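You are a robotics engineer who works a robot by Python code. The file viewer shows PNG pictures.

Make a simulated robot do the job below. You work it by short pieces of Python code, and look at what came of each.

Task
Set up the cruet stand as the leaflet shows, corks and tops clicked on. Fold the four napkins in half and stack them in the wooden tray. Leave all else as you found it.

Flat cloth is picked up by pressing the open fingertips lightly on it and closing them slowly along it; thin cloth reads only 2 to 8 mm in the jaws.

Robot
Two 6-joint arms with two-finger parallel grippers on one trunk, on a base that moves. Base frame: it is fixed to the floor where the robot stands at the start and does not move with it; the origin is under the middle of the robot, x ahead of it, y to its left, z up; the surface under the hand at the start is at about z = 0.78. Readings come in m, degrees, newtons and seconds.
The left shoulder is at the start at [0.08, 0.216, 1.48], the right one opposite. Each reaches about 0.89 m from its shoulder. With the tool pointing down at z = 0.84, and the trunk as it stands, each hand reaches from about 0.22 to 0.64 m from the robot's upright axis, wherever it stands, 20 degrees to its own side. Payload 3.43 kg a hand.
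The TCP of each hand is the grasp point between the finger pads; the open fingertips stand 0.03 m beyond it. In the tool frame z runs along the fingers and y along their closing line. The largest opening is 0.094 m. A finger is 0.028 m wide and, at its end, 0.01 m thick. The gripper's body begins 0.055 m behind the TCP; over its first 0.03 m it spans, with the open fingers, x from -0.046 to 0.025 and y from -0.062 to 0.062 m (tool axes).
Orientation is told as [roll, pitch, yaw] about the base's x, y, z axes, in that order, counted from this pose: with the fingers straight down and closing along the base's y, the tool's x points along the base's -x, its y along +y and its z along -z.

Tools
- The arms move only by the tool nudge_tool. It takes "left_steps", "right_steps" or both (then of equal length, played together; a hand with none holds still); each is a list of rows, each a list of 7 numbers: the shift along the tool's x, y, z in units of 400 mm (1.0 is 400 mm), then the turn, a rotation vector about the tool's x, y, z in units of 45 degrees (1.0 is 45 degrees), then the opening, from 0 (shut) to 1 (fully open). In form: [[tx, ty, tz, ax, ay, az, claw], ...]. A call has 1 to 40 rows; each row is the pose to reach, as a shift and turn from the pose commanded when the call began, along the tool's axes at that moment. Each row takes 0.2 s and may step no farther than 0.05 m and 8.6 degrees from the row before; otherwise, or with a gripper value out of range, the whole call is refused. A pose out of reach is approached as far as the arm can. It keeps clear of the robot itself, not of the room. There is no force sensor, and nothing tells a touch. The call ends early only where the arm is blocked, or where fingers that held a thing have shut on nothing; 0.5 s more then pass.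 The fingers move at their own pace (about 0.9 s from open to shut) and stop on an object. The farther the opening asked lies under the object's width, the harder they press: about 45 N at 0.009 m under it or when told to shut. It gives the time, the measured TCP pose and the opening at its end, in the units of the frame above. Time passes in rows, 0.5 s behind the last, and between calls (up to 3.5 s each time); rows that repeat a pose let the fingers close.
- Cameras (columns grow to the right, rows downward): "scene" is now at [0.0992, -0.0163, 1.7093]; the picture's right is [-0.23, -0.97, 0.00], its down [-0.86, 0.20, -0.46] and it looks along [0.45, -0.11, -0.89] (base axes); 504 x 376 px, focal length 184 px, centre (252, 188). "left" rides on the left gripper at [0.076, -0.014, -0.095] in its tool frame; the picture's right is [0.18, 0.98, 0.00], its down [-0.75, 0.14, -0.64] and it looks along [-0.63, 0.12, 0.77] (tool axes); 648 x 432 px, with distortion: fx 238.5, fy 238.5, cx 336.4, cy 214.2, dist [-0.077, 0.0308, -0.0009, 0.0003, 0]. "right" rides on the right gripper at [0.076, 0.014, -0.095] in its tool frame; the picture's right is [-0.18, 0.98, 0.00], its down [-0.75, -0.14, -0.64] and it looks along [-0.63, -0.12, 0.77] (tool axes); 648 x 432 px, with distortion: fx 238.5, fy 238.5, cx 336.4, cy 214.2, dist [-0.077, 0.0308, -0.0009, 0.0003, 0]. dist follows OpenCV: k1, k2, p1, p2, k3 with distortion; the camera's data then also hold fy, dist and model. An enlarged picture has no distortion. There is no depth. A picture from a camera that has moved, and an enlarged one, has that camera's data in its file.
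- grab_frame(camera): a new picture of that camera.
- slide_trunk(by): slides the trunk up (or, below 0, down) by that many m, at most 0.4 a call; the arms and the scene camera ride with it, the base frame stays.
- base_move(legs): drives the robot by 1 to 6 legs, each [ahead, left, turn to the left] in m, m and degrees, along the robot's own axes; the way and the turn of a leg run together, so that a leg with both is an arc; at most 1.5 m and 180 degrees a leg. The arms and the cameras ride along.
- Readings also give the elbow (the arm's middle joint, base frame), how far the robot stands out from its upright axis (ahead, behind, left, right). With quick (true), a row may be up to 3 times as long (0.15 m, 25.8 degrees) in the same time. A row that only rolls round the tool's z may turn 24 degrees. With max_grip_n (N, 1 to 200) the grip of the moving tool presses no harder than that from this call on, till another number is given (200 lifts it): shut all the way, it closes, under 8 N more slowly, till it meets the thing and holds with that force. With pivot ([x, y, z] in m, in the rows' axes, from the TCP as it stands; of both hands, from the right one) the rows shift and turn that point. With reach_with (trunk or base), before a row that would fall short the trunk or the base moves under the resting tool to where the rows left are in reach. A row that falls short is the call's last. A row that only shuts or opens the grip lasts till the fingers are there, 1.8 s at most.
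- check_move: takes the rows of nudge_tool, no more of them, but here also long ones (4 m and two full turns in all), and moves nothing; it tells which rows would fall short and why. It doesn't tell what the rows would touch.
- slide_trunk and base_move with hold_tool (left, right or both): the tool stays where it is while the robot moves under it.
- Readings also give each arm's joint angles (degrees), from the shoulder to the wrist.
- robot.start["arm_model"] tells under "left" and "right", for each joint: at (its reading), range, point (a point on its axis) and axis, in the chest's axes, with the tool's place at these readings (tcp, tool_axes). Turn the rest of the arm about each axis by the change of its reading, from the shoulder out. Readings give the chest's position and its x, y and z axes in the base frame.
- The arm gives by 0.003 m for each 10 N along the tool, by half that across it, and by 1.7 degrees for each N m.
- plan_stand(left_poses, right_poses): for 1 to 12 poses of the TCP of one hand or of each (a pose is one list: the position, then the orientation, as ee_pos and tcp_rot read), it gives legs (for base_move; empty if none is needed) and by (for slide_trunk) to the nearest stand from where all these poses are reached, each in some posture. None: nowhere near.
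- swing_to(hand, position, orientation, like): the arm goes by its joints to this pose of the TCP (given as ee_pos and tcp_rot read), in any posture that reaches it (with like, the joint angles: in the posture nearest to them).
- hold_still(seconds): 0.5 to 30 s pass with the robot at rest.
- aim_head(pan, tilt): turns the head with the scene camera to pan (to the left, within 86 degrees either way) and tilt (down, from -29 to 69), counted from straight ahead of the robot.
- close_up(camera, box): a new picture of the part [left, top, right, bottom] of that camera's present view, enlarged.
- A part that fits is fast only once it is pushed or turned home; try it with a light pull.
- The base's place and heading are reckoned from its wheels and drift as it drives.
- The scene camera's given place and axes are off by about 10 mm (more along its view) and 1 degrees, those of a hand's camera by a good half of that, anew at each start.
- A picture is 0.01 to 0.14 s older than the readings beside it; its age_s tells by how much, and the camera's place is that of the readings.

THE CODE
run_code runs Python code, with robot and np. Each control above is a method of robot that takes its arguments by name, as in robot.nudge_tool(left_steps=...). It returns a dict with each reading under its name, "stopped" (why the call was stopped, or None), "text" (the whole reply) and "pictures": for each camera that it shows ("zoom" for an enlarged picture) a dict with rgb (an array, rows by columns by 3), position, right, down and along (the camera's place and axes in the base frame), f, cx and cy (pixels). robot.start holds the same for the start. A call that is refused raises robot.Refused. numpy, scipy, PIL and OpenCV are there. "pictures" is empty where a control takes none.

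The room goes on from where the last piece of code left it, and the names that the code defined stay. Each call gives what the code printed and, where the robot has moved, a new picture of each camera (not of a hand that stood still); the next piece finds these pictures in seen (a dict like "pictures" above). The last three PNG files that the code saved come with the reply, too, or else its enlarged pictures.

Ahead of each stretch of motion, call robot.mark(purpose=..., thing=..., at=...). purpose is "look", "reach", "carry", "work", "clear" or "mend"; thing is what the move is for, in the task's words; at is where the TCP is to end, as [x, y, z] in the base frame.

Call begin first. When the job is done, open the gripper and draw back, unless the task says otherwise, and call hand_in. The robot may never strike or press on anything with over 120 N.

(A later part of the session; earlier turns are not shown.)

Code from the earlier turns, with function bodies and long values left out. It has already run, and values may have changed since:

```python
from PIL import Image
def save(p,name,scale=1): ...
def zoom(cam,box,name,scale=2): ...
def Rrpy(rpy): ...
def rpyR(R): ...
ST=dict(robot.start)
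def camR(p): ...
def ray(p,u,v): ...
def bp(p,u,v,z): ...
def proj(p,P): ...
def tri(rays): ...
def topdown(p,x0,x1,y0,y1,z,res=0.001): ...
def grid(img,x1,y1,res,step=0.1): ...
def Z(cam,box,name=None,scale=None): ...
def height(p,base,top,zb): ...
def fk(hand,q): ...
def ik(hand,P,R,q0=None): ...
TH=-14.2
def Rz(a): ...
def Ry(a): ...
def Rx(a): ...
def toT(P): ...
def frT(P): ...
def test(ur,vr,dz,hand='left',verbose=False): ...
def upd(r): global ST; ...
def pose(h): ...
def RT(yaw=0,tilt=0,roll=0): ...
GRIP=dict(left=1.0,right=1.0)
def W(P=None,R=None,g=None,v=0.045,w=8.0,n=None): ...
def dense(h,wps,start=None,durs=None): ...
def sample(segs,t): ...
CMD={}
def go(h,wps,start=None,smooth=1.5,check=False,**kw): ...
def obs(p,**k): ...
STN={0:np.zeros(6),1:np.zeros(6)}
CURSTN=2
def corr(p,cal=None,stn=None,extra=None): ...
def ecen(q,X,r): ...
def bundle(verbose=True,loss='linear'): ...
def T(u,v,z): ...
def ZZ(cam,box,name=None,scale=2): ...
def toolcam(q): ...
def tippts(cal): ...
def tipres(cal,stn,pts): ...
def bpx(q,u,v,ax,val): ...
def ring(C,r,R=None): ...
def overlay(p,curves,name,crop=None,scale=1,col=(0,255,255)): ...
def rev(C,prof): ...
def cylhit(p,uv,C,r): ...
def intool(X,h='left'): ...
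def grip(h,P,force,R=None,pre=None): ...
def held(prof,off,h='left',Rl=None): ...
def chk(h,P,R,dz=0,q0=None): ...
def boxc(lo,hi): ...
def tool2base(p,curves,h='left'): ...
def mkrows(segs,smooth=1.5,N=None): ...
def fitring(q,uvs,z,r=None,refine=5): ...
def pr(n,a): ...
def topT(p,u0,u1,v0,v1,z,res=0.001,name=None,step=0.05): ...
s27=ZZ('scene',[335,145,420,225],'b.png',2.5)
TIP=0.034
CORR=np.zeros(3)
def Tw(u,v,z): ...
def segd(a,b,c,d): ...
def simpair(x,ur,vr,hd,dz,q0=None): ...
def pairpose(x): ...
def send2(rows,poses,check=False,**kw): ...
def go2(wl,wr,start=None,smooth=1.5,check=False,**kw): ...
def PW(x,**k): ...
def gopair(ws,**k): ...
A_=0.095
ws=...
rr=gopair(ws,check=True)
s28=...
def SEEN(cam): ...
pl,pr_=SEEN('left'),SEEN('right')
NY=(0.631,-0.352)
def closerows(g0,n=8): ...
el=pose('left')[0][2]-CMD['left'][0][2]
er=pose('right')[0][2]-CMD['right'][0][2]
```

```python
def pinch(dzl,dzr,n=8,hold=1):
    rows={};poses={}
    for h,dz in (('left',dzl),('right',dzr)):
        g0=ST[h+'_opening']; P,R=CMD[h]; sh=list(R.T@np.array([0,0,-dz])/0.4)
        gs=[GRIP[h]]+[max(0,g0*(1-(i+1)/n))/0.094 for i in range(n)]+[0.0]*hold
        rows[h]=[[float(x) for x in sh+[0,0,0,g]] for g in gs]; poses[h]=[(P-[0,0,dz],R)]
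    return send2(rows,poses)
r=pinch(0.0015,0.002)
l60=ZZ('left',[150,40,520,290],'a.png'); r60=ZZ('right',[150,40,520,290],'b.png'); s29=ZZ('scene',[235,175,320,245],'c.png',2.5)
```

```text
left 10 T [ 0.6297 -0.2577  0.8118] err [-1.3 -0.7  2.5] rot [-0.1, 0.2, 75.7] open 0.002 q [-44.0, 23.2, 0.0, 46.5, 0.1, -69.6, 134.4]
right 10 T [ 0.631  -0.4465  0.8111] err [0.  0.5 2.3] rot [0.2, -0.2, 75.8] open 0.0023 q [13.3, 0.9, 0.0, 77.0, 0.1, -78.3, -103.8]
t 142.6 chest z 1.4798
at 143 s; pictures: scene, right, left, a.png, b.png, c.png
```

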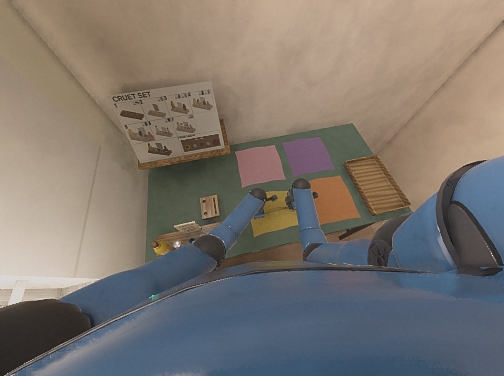

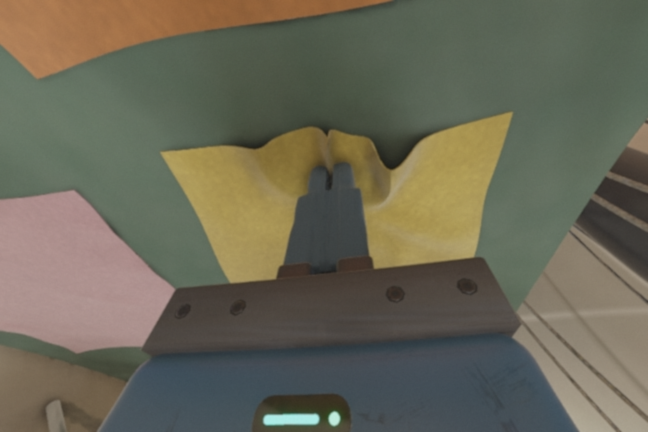

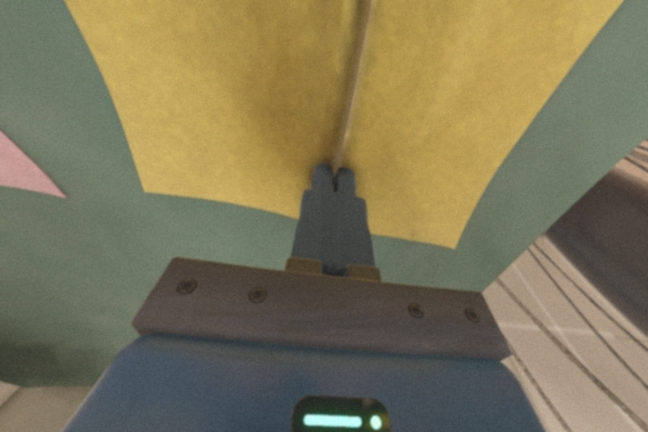

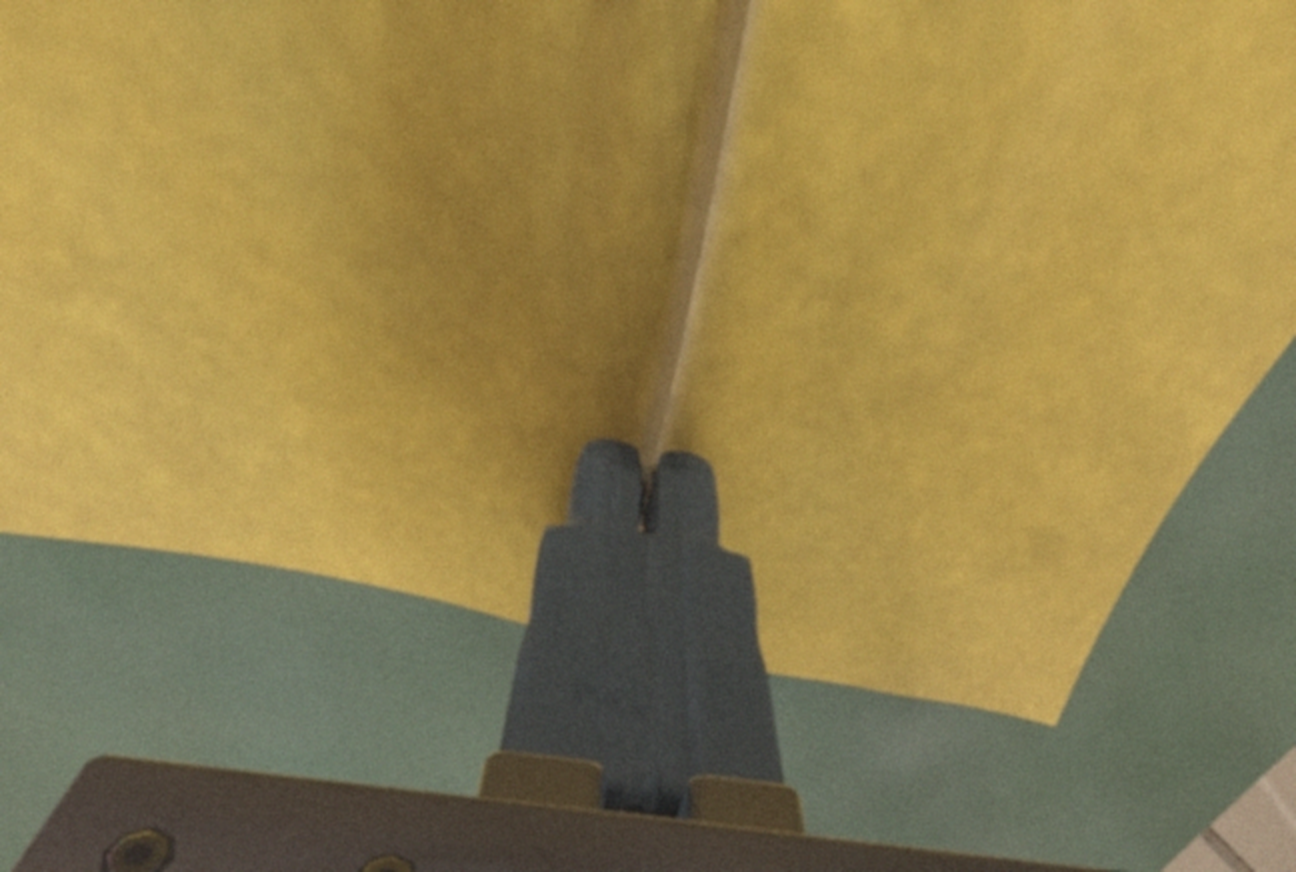

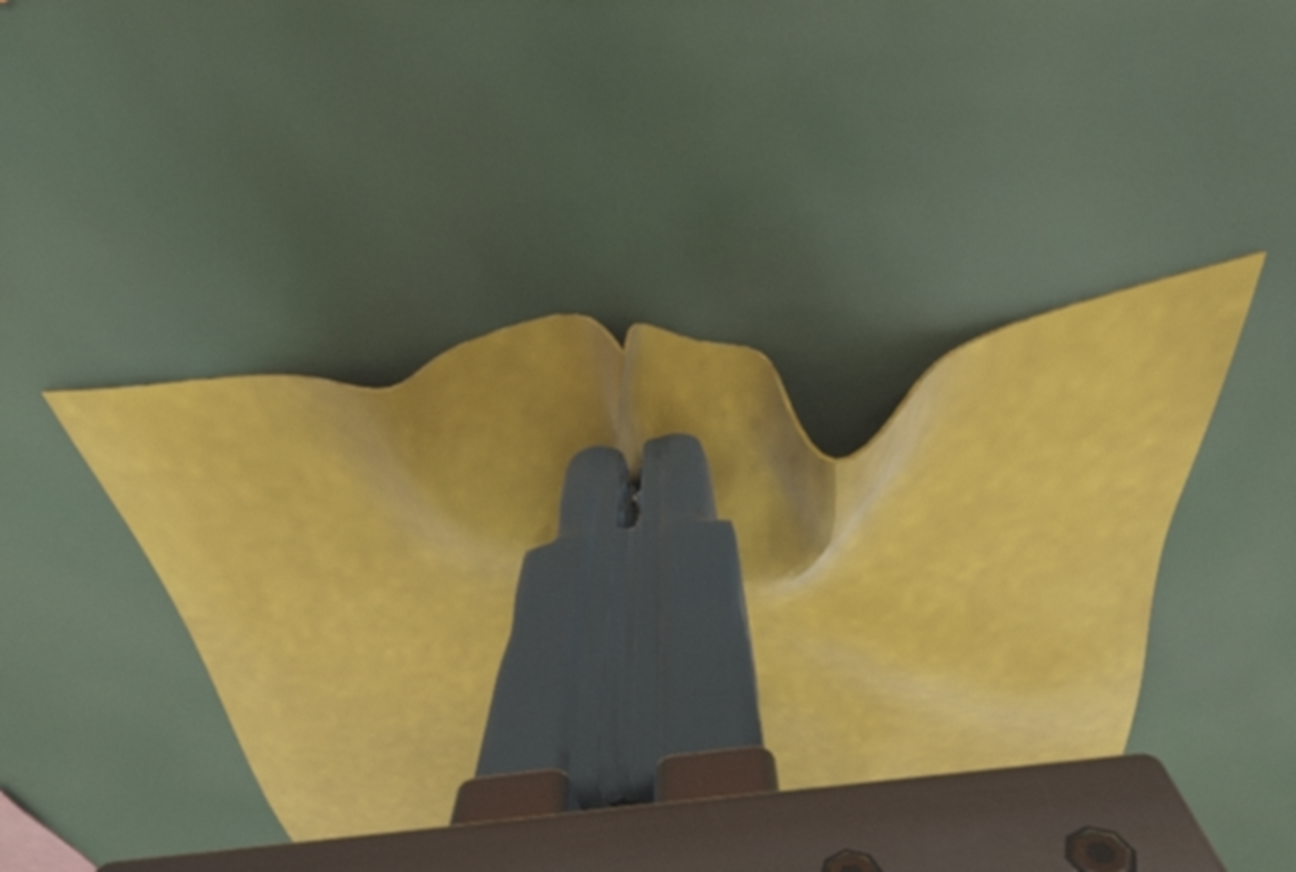

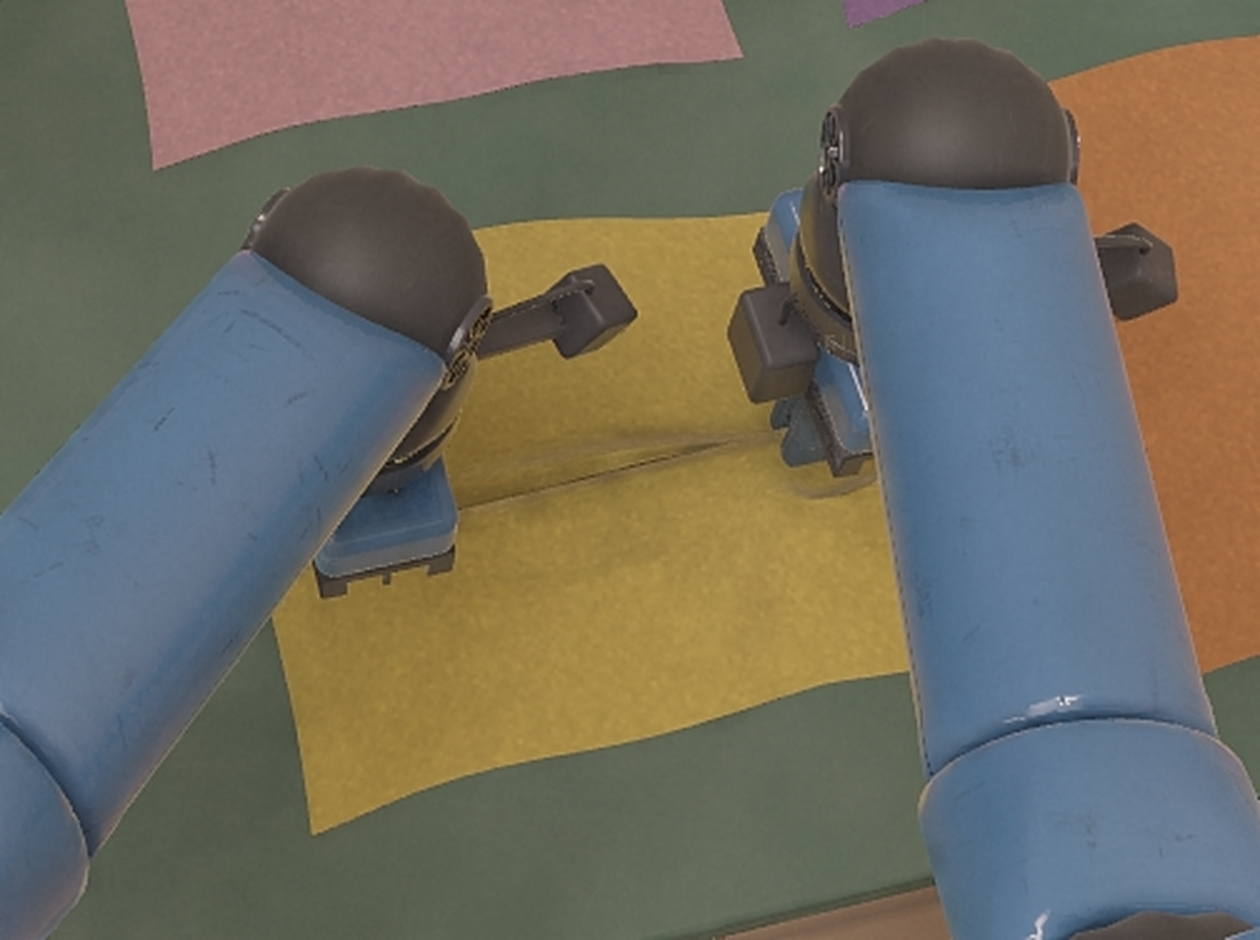

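```python
pl,pr_=SEEN('left'),SEEN('right')
for p,uvs in ((pl,[(146,192),(457,248)]),(pr_,[(162,153),(512,112)])):
    X=np.array([toT(bp(corr(p),*uv,0.7795)) for uv in uvs]); print(X, X[:2].mean(0))
robot.mark(purpose='work',thing='yellow napkin',at=pairpose([*NY,0.935,90,0,A_])['left'][0].tolist())
r=gopair([PW([*NY,0.80,90,0,A_],v=0.012),PW([*NY,0.935,90,0,A_],v=0.025)],start=dict(CMD))
l61=ZZ('left',[120,0,560,290],'a.png'); r61=ZZ('right',[120,0,560,290],'b.png'); s30=ZZ('scene',[235,170,320,240],'c.png',2.5)
```

```text
[[ 0.7503 -0.2329  0.7795]
 [ 0.5217 -0.2201  0.7795]] [ 0.636  -0.2265  0.7795]
[[ 0.7308 -0.4867  0.7795]
 [ 0.5343 -0.4739  0.7795]] [ 0.6326 -0.4803  0.7795]
left 9 T [ 0.63   -0.2576  0.9699] err [-1.  -0.6  0.9] rot [-0.1, 0.2, 75.6] open 0.002 q [-44.0, 17.2, 0.0, 84.9, 0.0, -101.9, 134.4]
right 9 T [ 0.6319 -0.4469  0.9691] err [0.9 0.1 0.1] rot [0.3, -0.3, 75.8] open 0.002 q [13.4, -0.9, 0.0, 107.8, 0.2, -107.3, -103.8]
t 144.8 chest z 1.4798
at 146 s; pictures: scene, right, left, a.png, b.png, c.png
```

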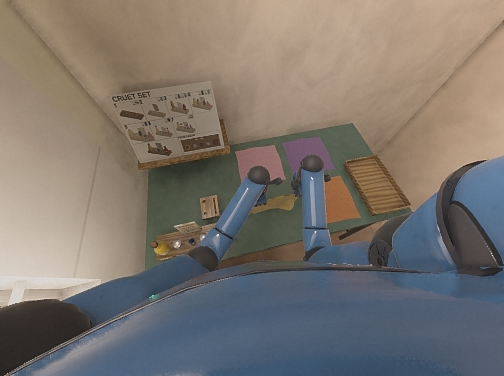

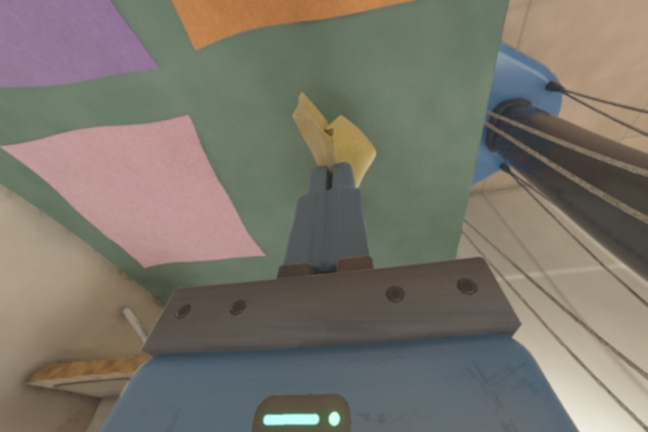

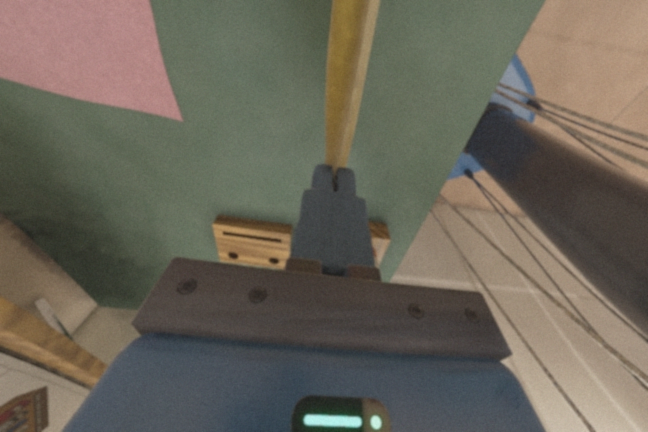

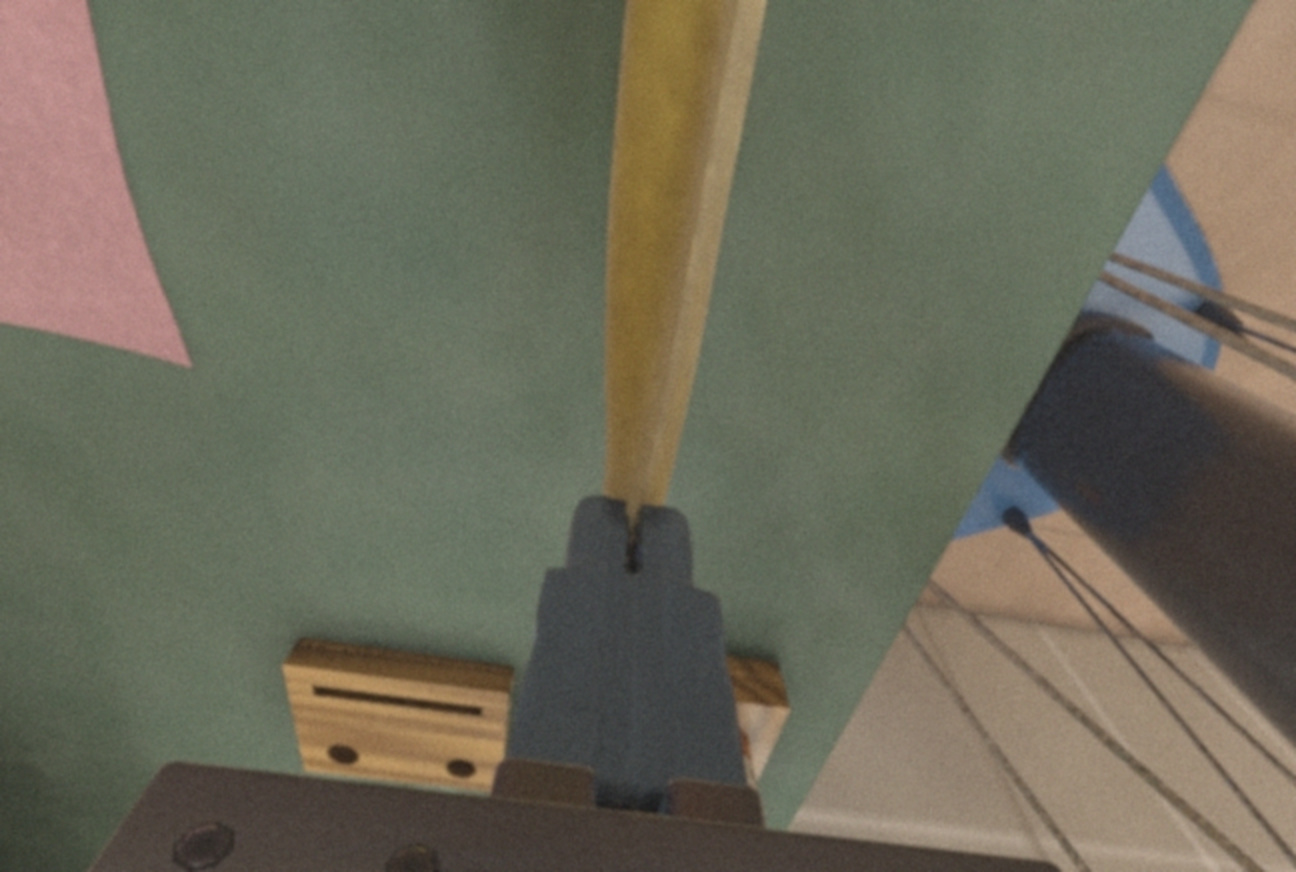

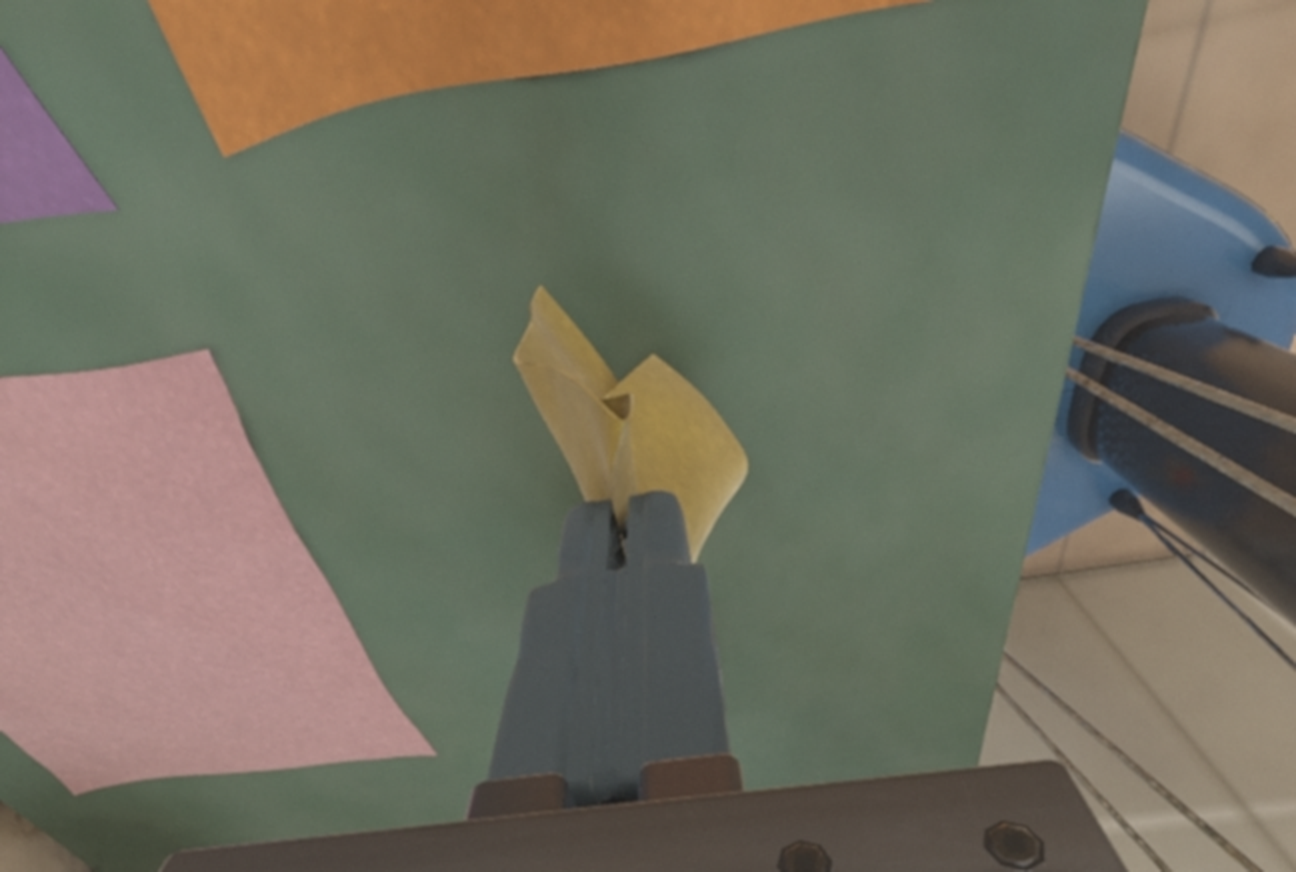

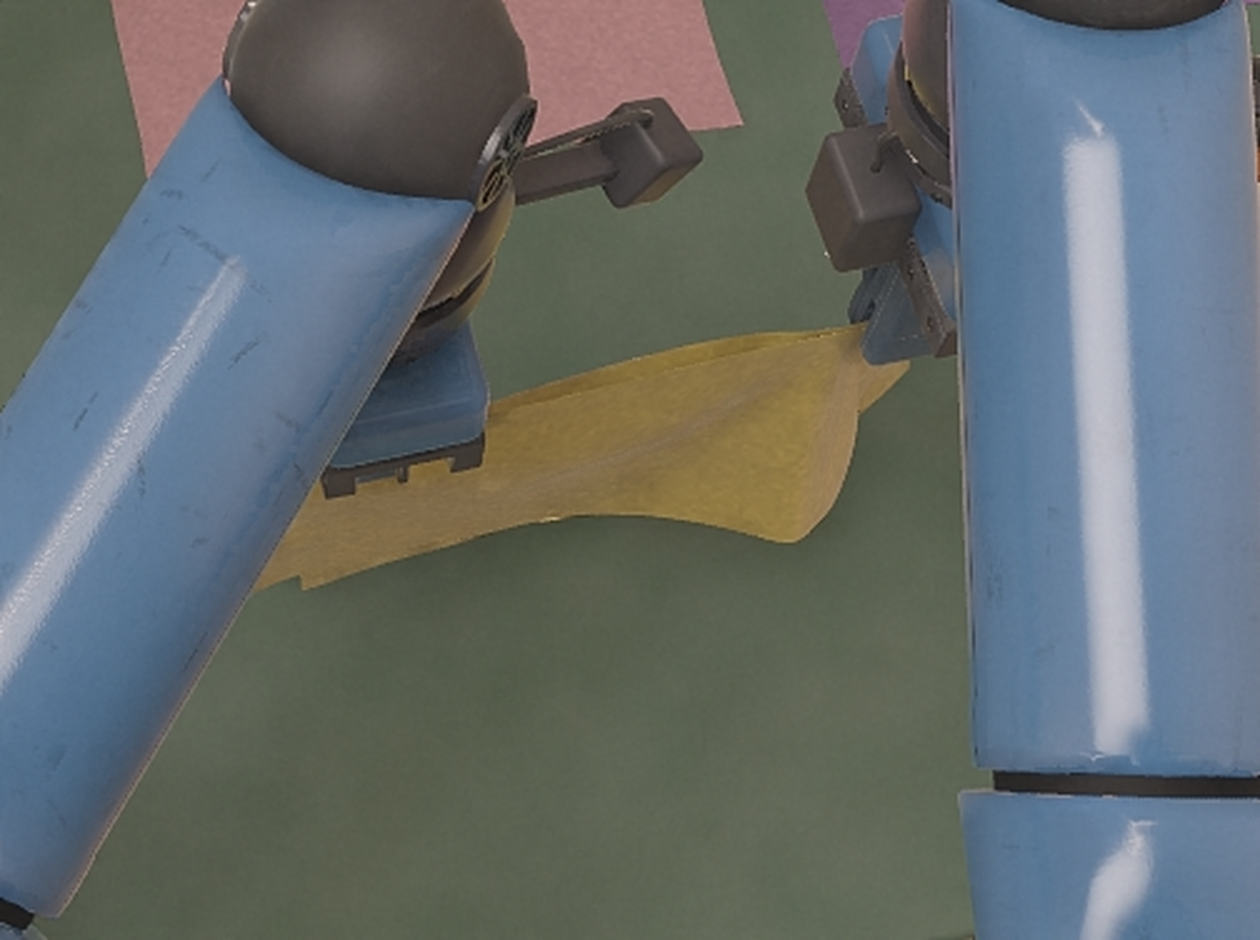

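```python
q=corr(s27)
for b,t_ in (((230,238),(259,192)),((560,828),(612,808))): B,Tt=height(q,b,t_,0.7777); print(toT(B),toT(Tt))
for z in (0.810,0.813):
    print(z,[toT(bp(q,*uv,z))[:2] for uv in [(262,187),(617,812),(632,116),(1032,712),(272,195),(620,798),(620,126),(1018,700)]])
for z in (0.783,0.786,0.789): print(z,[toT(bp(q,*uv,z))[:2] for uv in [(589,172),(950,712),(288,221)]])
for vr,hd in ((-0.70,-30),(-0.72,-32),(-0.68,-34),(-0.72,-28)):
    print('tray',vr,hd)
    for x in ([0.655,-1.085,0.955,0,-25,0.096],[0.655,-1.075,0.885,0,-30,0.096],[0.655,-1.0,0.845,0,-27,0.096],[0.655,-0.90,0.797,0,-22,0.096],[0.655,-0.89,0.88,0,-15,0.096]): print('  ',simpair(x,0.22,vr,hd,0))
```

```text
[ 0.8198 -0.8464  0.7777] [ 0.8215 -0.8451  0.8157]
[ 0.492  -0.8455  0.7777] [ 0.4885 -0.8464  0.8126]
0.81 [array([ 0.8272, -0.8523]), array([ 0.4869, -0.8495]), array([ 0.8248, -1.0572]), array([ 0.4872, -1.0523]), array([ 0.8215, -0.855 ]), array([ 0.4923, -0.8542]), array([ 0.8204, -1.0478]), array([ 0.4937, -1.0498])]
0.813 [array([ 0.8255, -0.85  ]), array([ 0.4863, -0.8472]), array([ 0.8231, -1.0542]), array([ 0.4867, -1.0493]), array([ 0.8198, -0.8527]), array([ 0.4917, -0.8519]), array([ 0.8187, -1.0449]), array([ 0.4931, -1.0469])]
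0.783 [array([ 0.8124, -1.0429]), array([ 0.5008, -1.0429]), array([ 0.8198, -0.8763])]
0.786 [array([ 0.8108, -1.04  ]), array([ 0.5002, -1.04  ]), array([ 0.8182, -0.8739])]
0.789 [array([ 0.8091, -1.0372]), array([ 0.4996, -1.0372]), array([ 0.8165, -0.8716])]
tray -0.7 -30
   ({'left': ([-21, 35, 0, 55, 16, -71, 48], 0.0, np.float64(43.6)), 'right': ([-21, 5, 0, 101, -25, -101, -14], 0.0, np.float64(14.5))}, np.float64(0.149), [np.float64(1.21), np.float64(1.12)])
   ({'left': ([-19, 35, 0, 42, 24, -55, 39], 0.0, np.float64(39.8)), 'right': ([-26, 4, 0, 88, -30, -89, -4], 0.0, np.float64(25.9))}, np.float64(0.151), [np.float64(1.2), np.float64(1.12)])
   ({'left': ([-14, 26, 0, 51, 23, -59, 35], 0.0, np.float64(48.6)), 'right': ([-35, 5, 0, 80, -27, -88, 7], 0.0, np.float64(26.9))}, np.float64(0.141), [np.float64(1.17), np.float64(1.12)])
   ({'left': ([-6, 18, 0, 56, 20, -61, 28], 0.0, np.float64(53.6)), 'right': ([-47, 9, 0, 67, -21, -84, 21], 0.0, np.float64(31.2))}, np.float64(0.129), [np.float64(1.15), np.float64(1.13)])
   ({'left': ([-8, 15, 0, 76, 12, -82, 37], 0.0, np.float64(32.7)), 'right': ([-45, 5, 0, 89, -15, -98, 13], 0.0, np.float64(16.9))}, np.float64(0.119), [np.float64(1.14), np.float64(1.12)])
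tray -0.72 -32
   ({'left': ([-17, 30, 0, 64, 17, -75, 48], 0.0, np.float64(39.8)), 'right': ([-26, 5, 0, 100, -25, -102, -12], 0.0, np.float64(13.5))}, np.float64(0.146), [np.float64(1.19), np.float64(1.12)])
   ({'left': ([-15, 29, 0, 52, 23, -60, 39], 0.0, np.float64(50.2)), 'right': ([-30, 5, 0, 86, -30, -90, -2], 0.0, np.float64(24.7))}, np.float64(0.146), [np.float64(1.18), np.float64(1.12)])
   ({'left': ([-10, 21, 0, 58, 22, -62, 34], 0.0, np.float64(52.8)), 'right': ([-40, 6, 0, 78, -27, -89, 9], 0.0, np.float64(26.1))}, np.float64(0.135), [np.float64(1.15), np.float64(1.12)])
   ({'left': ([-2, 14, 0, 61, 20, -64, 26], 0.0, np.float64(51.1)), 'right': ([-51, 12, 0, 64, -21, -84, 23], 0.0, np.float64(31.3))}, np.float64(0.122), [np.float64(1.14), np.float64(1.13)])
   ({'left': ([-3, 12, 0, 81, 12, -84, 35], 0.0, np.float64(31.0)), 'right': ([-49, 7, 0, 87, -14, -98, 15], 0.0, np.float64(16.8))}, np.float64(0.112), [np.float64(1.13), np.float64(1.13)])
tray -0.68 -34
   ({'left': ([-18, 35, 0, 55, 16, -71, 49], 0.0, np.float64(43.9)), 'right': ([-22, 8, 0, 97, -25, -99, -17], 0.0, np.float64(16.3))}, np.float64(0.151), [np.float64(1.21), np.float64(1.13)])
   ({'left': ([-16, 34, 0, 42, 23, -55, 40], 0.0, np.float64(40.3)), 'right': ([-26, 7, 0, 84, -30, -87, -7], 0.0, np.float64(28.1))}, np.float64(0.153), [np.float64(1.2), np.float64(1.12)])
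   ({'left': ([-11, 25, 0, 51, 22, -59, 37], 0.0, np.float64(49.4)), 'right': ([-36, 7, 0, 78, -27, -86, 4], 0.0, np.float64(29.1))}, np.float64(0.144), [np.float64(1.17), np.float64(1.13)])
   ({'left': ([-4, 17, 0, 57, 20, -61, 30], 0.0, np.float64(53.8)), 'right': ([-47, 11, 0, 65, -22, -82, 17], 0.0, np.float64(33.1))}, np.float64(0.131), [np.float64(1.14), np.float64(1.13)])
   ({'left': ([-5, 15, 0, 77, 12, -82, 39], 0.0, np.float64(32.8)), 'right': ([-45, 7, 0, 87, -15, -97, 9], 0.0, np.float64(18.2))}, np.float64(0.123), [np.float64(1.14), np.float64(1.13)])
tray -0.72 -28
   ({'left': ([-21, 34, 0, 58, 17, -73, 47], 0.0, np.float64(42.1)), 'right': ([-22, 3, 0, 103, -25, -102, -12], 0.0, np.float64(12.9))}, np.float64(0.146), [np.float64(1.2), np.float64(1.12)])
   ({'left': ([-19, 33, 0, 45, 24, -57, 38], 0.0, np.float64(43.3)), 'right': ([-27, 2, 0, 89, -30, -91, -2], 0.0, np.float64(24.1))}, np.float64(0.147), [np.float64(1.19), np.float64(1.12)])
   ({'left': ([-14, 24, 0, 53, 23, -60, 34], 0.0, np.float64(50.8)), 'right': ([-37, 4, 0, 82, -27, -90, 10], 0.0, np.float64(25.3))}, np.float64(0.137), [np.float64(1.17), np.float64(1.12)])
   ({'left': ([-6, 17, 0, 57, 20, -62, 26], 0.0, np.float64(52.6)), 'right': ([-48, 9, 0, 67, -21, -85, 24], 0.0, np.float64(30.1))}, np.float64(0.125), [np.float64(1.14), np.float64(1.13)])
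   ({'left': ([-8, 14, 0, 77, 12, -83, 35], 0.0, np.float64(32.1)), 'right': ([-46, 5, 0, 89, -14, -99, 16], 0.0, np.float64(16.0))}, np.float64(0.114), [np.float64(1.14), np.float64(1.12)])
at 146 s; pictures: none, as the robot has not moved
```

```python
print(TIP,A_,NY,CORR,CURSTN,STN.keys())
p=ZZ('scene',[150,90,450,315],'a.png',2)
```

```text
0.034 0.095 (0.631, -0.352) [0. 0. 0.] 2 dict_keys([0, 1])
at 146 s; pictures: a.png
```

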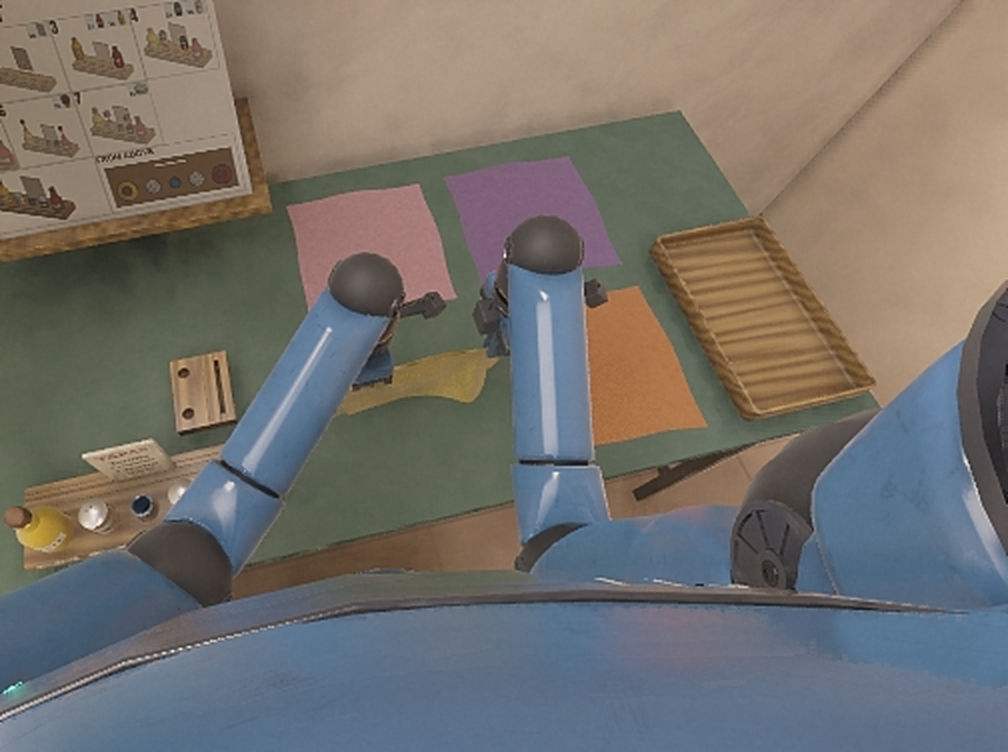

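```python
pl=SEEN('left'); pr=SEEN('right')
Image.fromarray(pl['rgb']).resize((1296,864),Image.LANCZOS).save('l.png'); Image.fromarray(pr['rgb']).resize((1296,864),Image.LANCZOS).save('r.png')
for x in ([0.655,-0.95,0.96,0,0,0.096],[0.655,-1.085,0.955,0,-25,0.096],[0.655,-1.075,0.885,0,-30,.096],[0.655,-1.0,0.845,0,-27,.096],[0.655,-0.90,0.797,0,-22,.096],[0.655,-0.89,0.88,0,-15,.096]):
    print(x,simpair(x,0.22,-0.69,-32,0))
```

```text
[0.655, -0.95, 0.96, 0, 0, 0.096] ({'left': ([-17, 30, 0, 70, 0, -99, 49], 0.0, np.float64(15.6)), 'right': ([-27, 6, 0, 104, 0, -110, -5], 0.0, np.float64(4.8))}, np.float64(0.145), [np.float64(1.18), np.float64(1.12)])
[0.655, -1.085, 0.955, 0, -25, 0.096] ({'left': ([-19, 35, 0, 55, 16, -71, 49], 0.0, np.float64(43.7)), 'right': ([-22, 6, 0, 99, -25, -100, -16], 0.0, np.float64(15.4))}, np.float64(0.15), [np.float64(1.21), np.float64(1.12)])
[0.655, -1.075, 0.885, 0, -30, 0.096] ({'left': ([-17, 34, 0, 42, 23, -55, 39], 0.0, np.float64(40.1)), 'right': ([-26, 5, 0, 86, -30, -88, -6], 0.0, np.float64(27.0))}, np.float64(0.152), [np.float64(1.2), np.float64(1.12)])
[0.655, -1.0, 0.845, 0, -27, 0.096] ({'left': ([-12, 25, 0, 51, 22, -59, 36], 0.0, np.float64(49.0)), 'right': ([-36, 6, 0, 79, -27, -87, 5], 0.0, np.float64(28.0))}, np.float64(0.143), [np.float64(1.17), np.float64(1.12)])
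[0.655, -0.9, 0.797, 0, -22, 0.096] ({'left': ([-5, 17, 0, 56, 20, -61, 29], 0.0, np.float64(53.7)), 'right': ([-47, 10, 0, 66, -21, -83, 19], 0.0, np.float64(32.1))}, np.float64(0.13), [np.float64(1.14), np.float64(1.13)])
[0.655, -0.89, 0.88, 0, -15, 0.096] ({'left': ([-7, 15, 0, 77, 12, -82, 38], 0.0, np.float64(32.8)), 'right': ([-45, 6, 0, 88, -15, -97, 11], 0.0, np.float64(17.6))}, np.float64(0.121), [np.float64(1.14), np.float64(1.12)])
at 146 s; pictures: l.png, r.png
```

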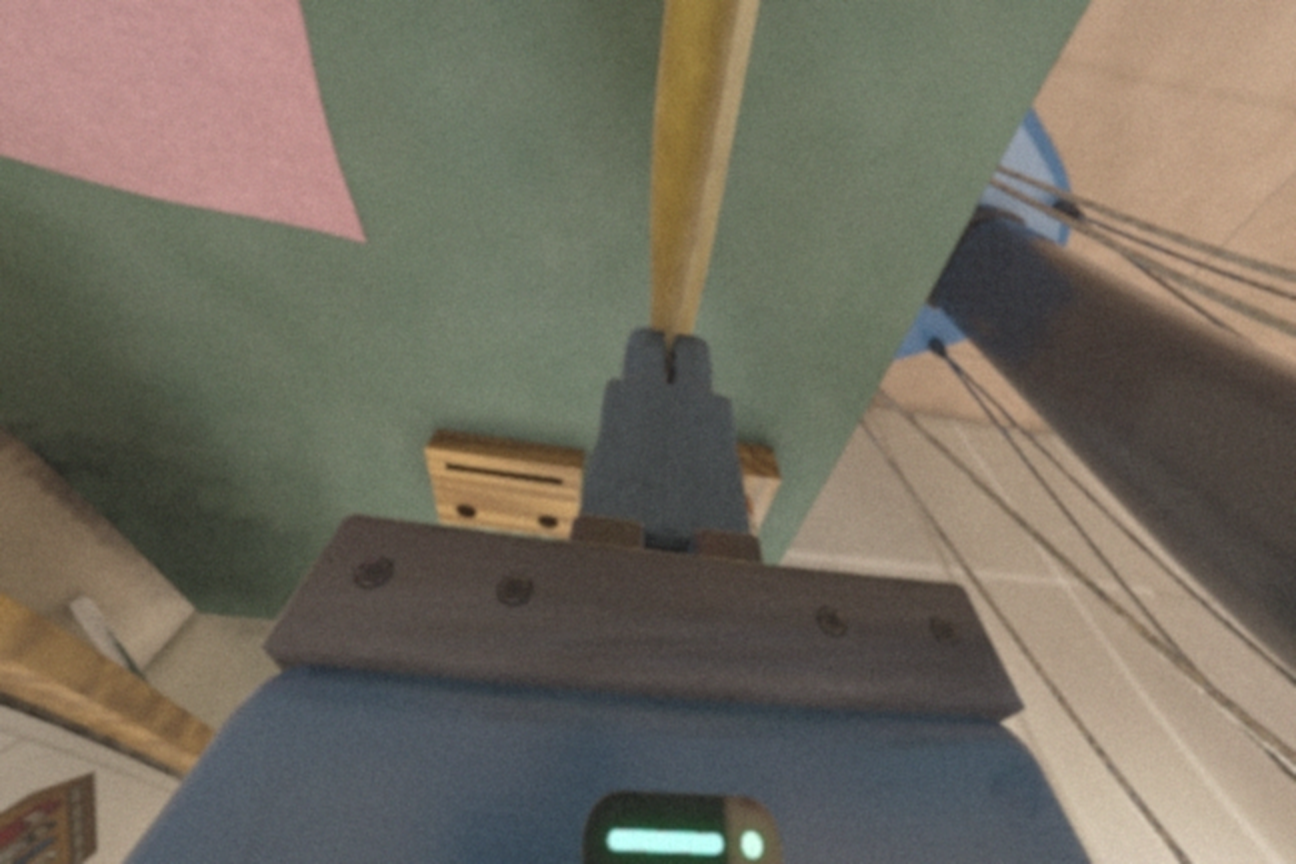

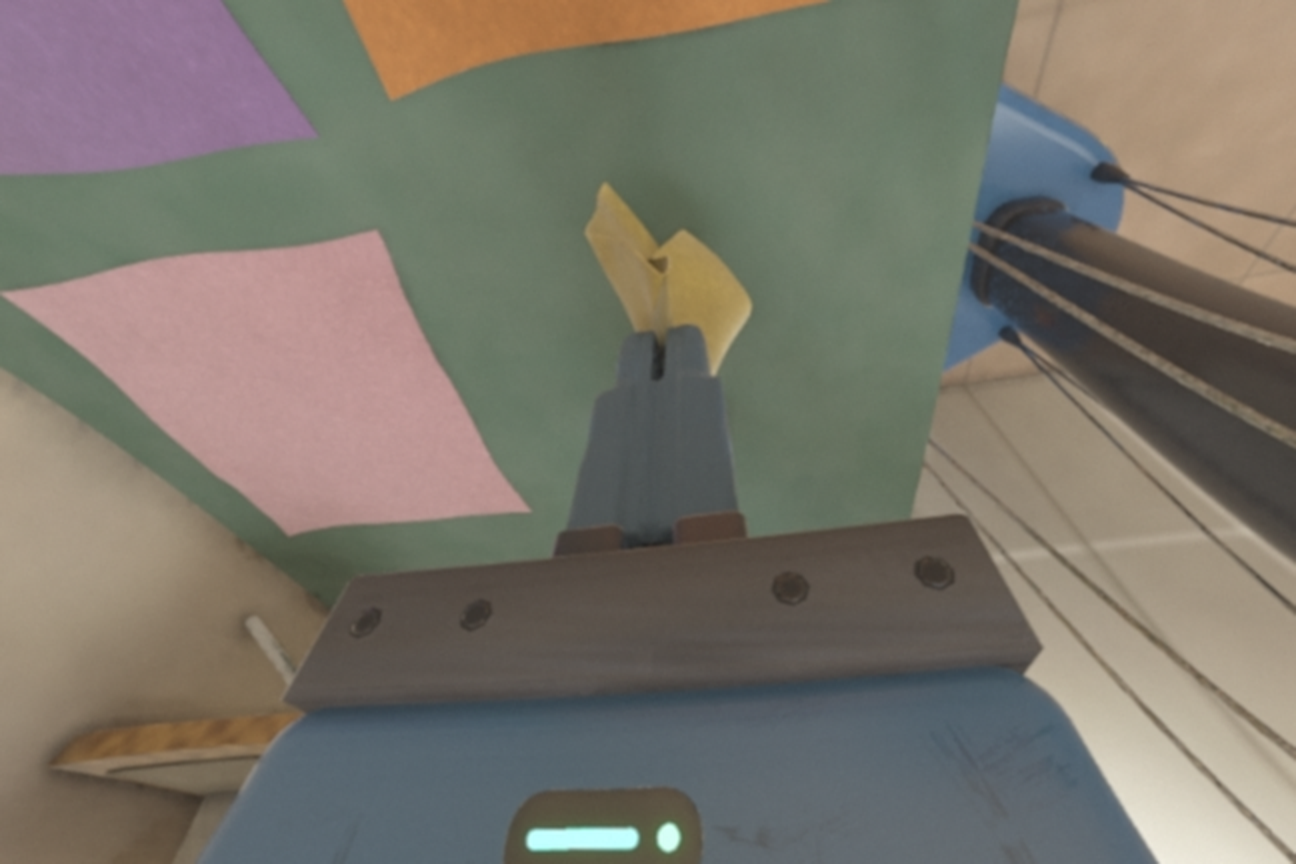

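```python
def robT():
    x,y,h=ST['robot x, y, heading']; p=Rz(-CORR[2])@(toT([x,y,0])-[CORR[0],CORR[1],0]); return np.array([p[0],p[1],h-TH-CORR[2]])
def xfer(x,s_from,s_to):
    d=Rz(s_to[2]-s_from[2])@np.array([x[0]-s_from[0],x[1]-s_from[1],0]); return [s_to[0]+d[0],s_to[1]+d[1],x[2],x[3]+s_to[2]-s_from[2],x[4],x[5]]
def leg(s):
    c=robT(); dh=s[2]-c[2]; d=Rz(-(c[2]+dh/2))@np.array([s[0]-c[0],s[1]-c[1],0]); k=np.sinc(np.radians(dh)/2/np.pi)
    return [float(d[0]/k),float(d[1]/k),float(dh)]
def lerpx(x0,x1,n): return [list(np.array(x0,float)+(np.array(x1,float)-np.array(x0,float))*(i+1)/n) for i in range(n)]
def arc(s):
    c=robT(); L=leg(s); out=[]
    for t in np.linspace(0,1,6):
        dh=L[2]*t; d=Rz(c[2]+dh/2)@np.array([L[0]*t,L[1]*t,0])*np.sinc(np.radians(dh)/2/np.pi); out.append(np.round([c[0]+d[0],c[1]+d[1],c[2]+dh],3))
    return np.array(out)
STRAY=np.array([0.22,-0.69,-32.])
XARR=[0.655,-1.075,0.957,0,-20,0.096]
print(robT(),leg(STRAY)); print(arc(STRAY))
xa=xfer(XARR,STRAY,robT()); print(np.round(xa,3))
x0=[0.631,-0.352,0.935,90,0,0.095]
for x in lerpx(x0,xa,4): print(np.round(x,3),simpair(x,*robT(),0))
ws=[PW(x,v=0.035,w=6.5) for x in lerpx(x0,xa,5)]
gopair(ws,start=dict(CMD),check=True,smooth=2.5)
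```

```text
[ 0.2202 -0.1489 -0.5   ] [0.15316782761322345, -0.526088050432833, -31.5]
[[  0.22   -0.149  -0.5  ]
 [  0.244  -0.256  -6.8  ]
 [  0.256  -0.365 -13.1  ]
 [  0.256  -0.474 -19.4  ]
 [  0.244  -0.583 -25.7  ]
 [  0.22   -0.69  -32.   ]]
[  0.792  -0.25    0.957  31.5   -20.      0.096]
[ 0.671 -0.326  0.94  75.375 -5.     0.095] ({'left': ([-38, 20, 0, 82, -2, -97, 113], 0.0, np.float64(18.1)), 'right': ([8, -3, 0, 111, -1, -103, -84], 0.0, np.float64(12.1))}, np.float64(0.19), [np.float64(1.15), np.float64(1.12)])
[  0.712  -0.301   0.946  60.75  -10.      0.096] ({'left': ([-32, 23, 0, 77, 0, -90, 93], 0.0, np.float64(24.8)), 'right': ([-1, -3, 0, 111, -5, -100, -62], 0.0, np.float64(15.4))}, np.float64(0.191), [np.float64(1.16), np.float64(1.12)])
[  0.752  -0.275   0.952  46.125 -15.      0.096] ({'left': ([-25, 28, 0, 69, 5, -83, 72], 0.0, np.float64(32.0)), 'right': ([-11, 0, 0, 109, -12, -99, -39], 0.0, np.float64(15.7))}, np.float64(0.182), [np.float64(1.18), np.float64(1.12)])
[  0.792  -0.25    0.957  31.5   -20.      0.096] ({'left': ([-20, 37, 0, 55, 13, -76, 50], 0.0, np.float64(39.4)), 'right': ([-21, 7, 0, 100, -20, -102, -17], 0.0, np.float64(13.0))}, np.float64(0.151), [np.float64(1.21), np.float64(1.12)])
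13 every row is in reach
at 146 s; pictures: scene
```

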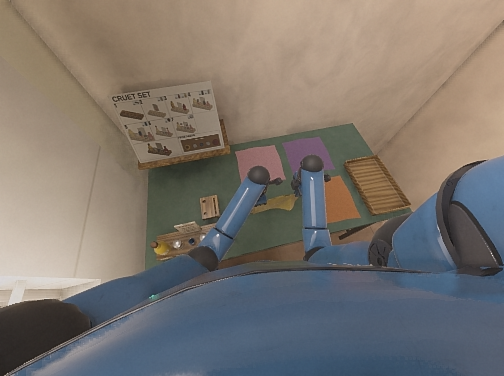

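```python
ps=SEEN('scene'); 
p=ZZ('scene',[300,100,504,252],'a.png',2)
q=corr(ps)
for uv in [(504,8),(440,78),(381,143)]:
    o,d=ray(q,*uv); o=toT(o); d=toT(d); print(uv,[np.round(o+d*(u-o[0])/d[0],2) for u in (1.15,1.2,1.3)])
th=np.linspace(0,2*np.pi,120); c=np.array(ST['robot x, y, heading'][:2])
cur=[np.stack([c[0]+r*np.cos(th),c[1]+r*np.sin(th),np.full_like(th,0.78)],1) for r in (0.06,0.12,0.19)]
overlay(pr,cur,'r.png',scale=2)
topT(ps,-0.3,1.4,-2.2,0.0,0.0,0.002,'b.png',0.2)
```

```text
(504, 8) [array([ 1.15, -1.54,  1.34]), array([ 1.2 , -1.62,  1.31]), array([ 1.3 , -1.79,  1.27])]
(440, 78) [array([ 1.15, -1.53,  1.02]), array([ 1.2 , -1.62,  0.97]), array([ 1.3 , -1.78,  0.89])]
(381, 143) [array([ 1.15, -1.53,  0.43]), array([ 1.2 , -1.61,  0.36]), array([ 1.3 , -1.78,  0.21])]
at 146 s; pictures: a.png, r.png, b.png
```

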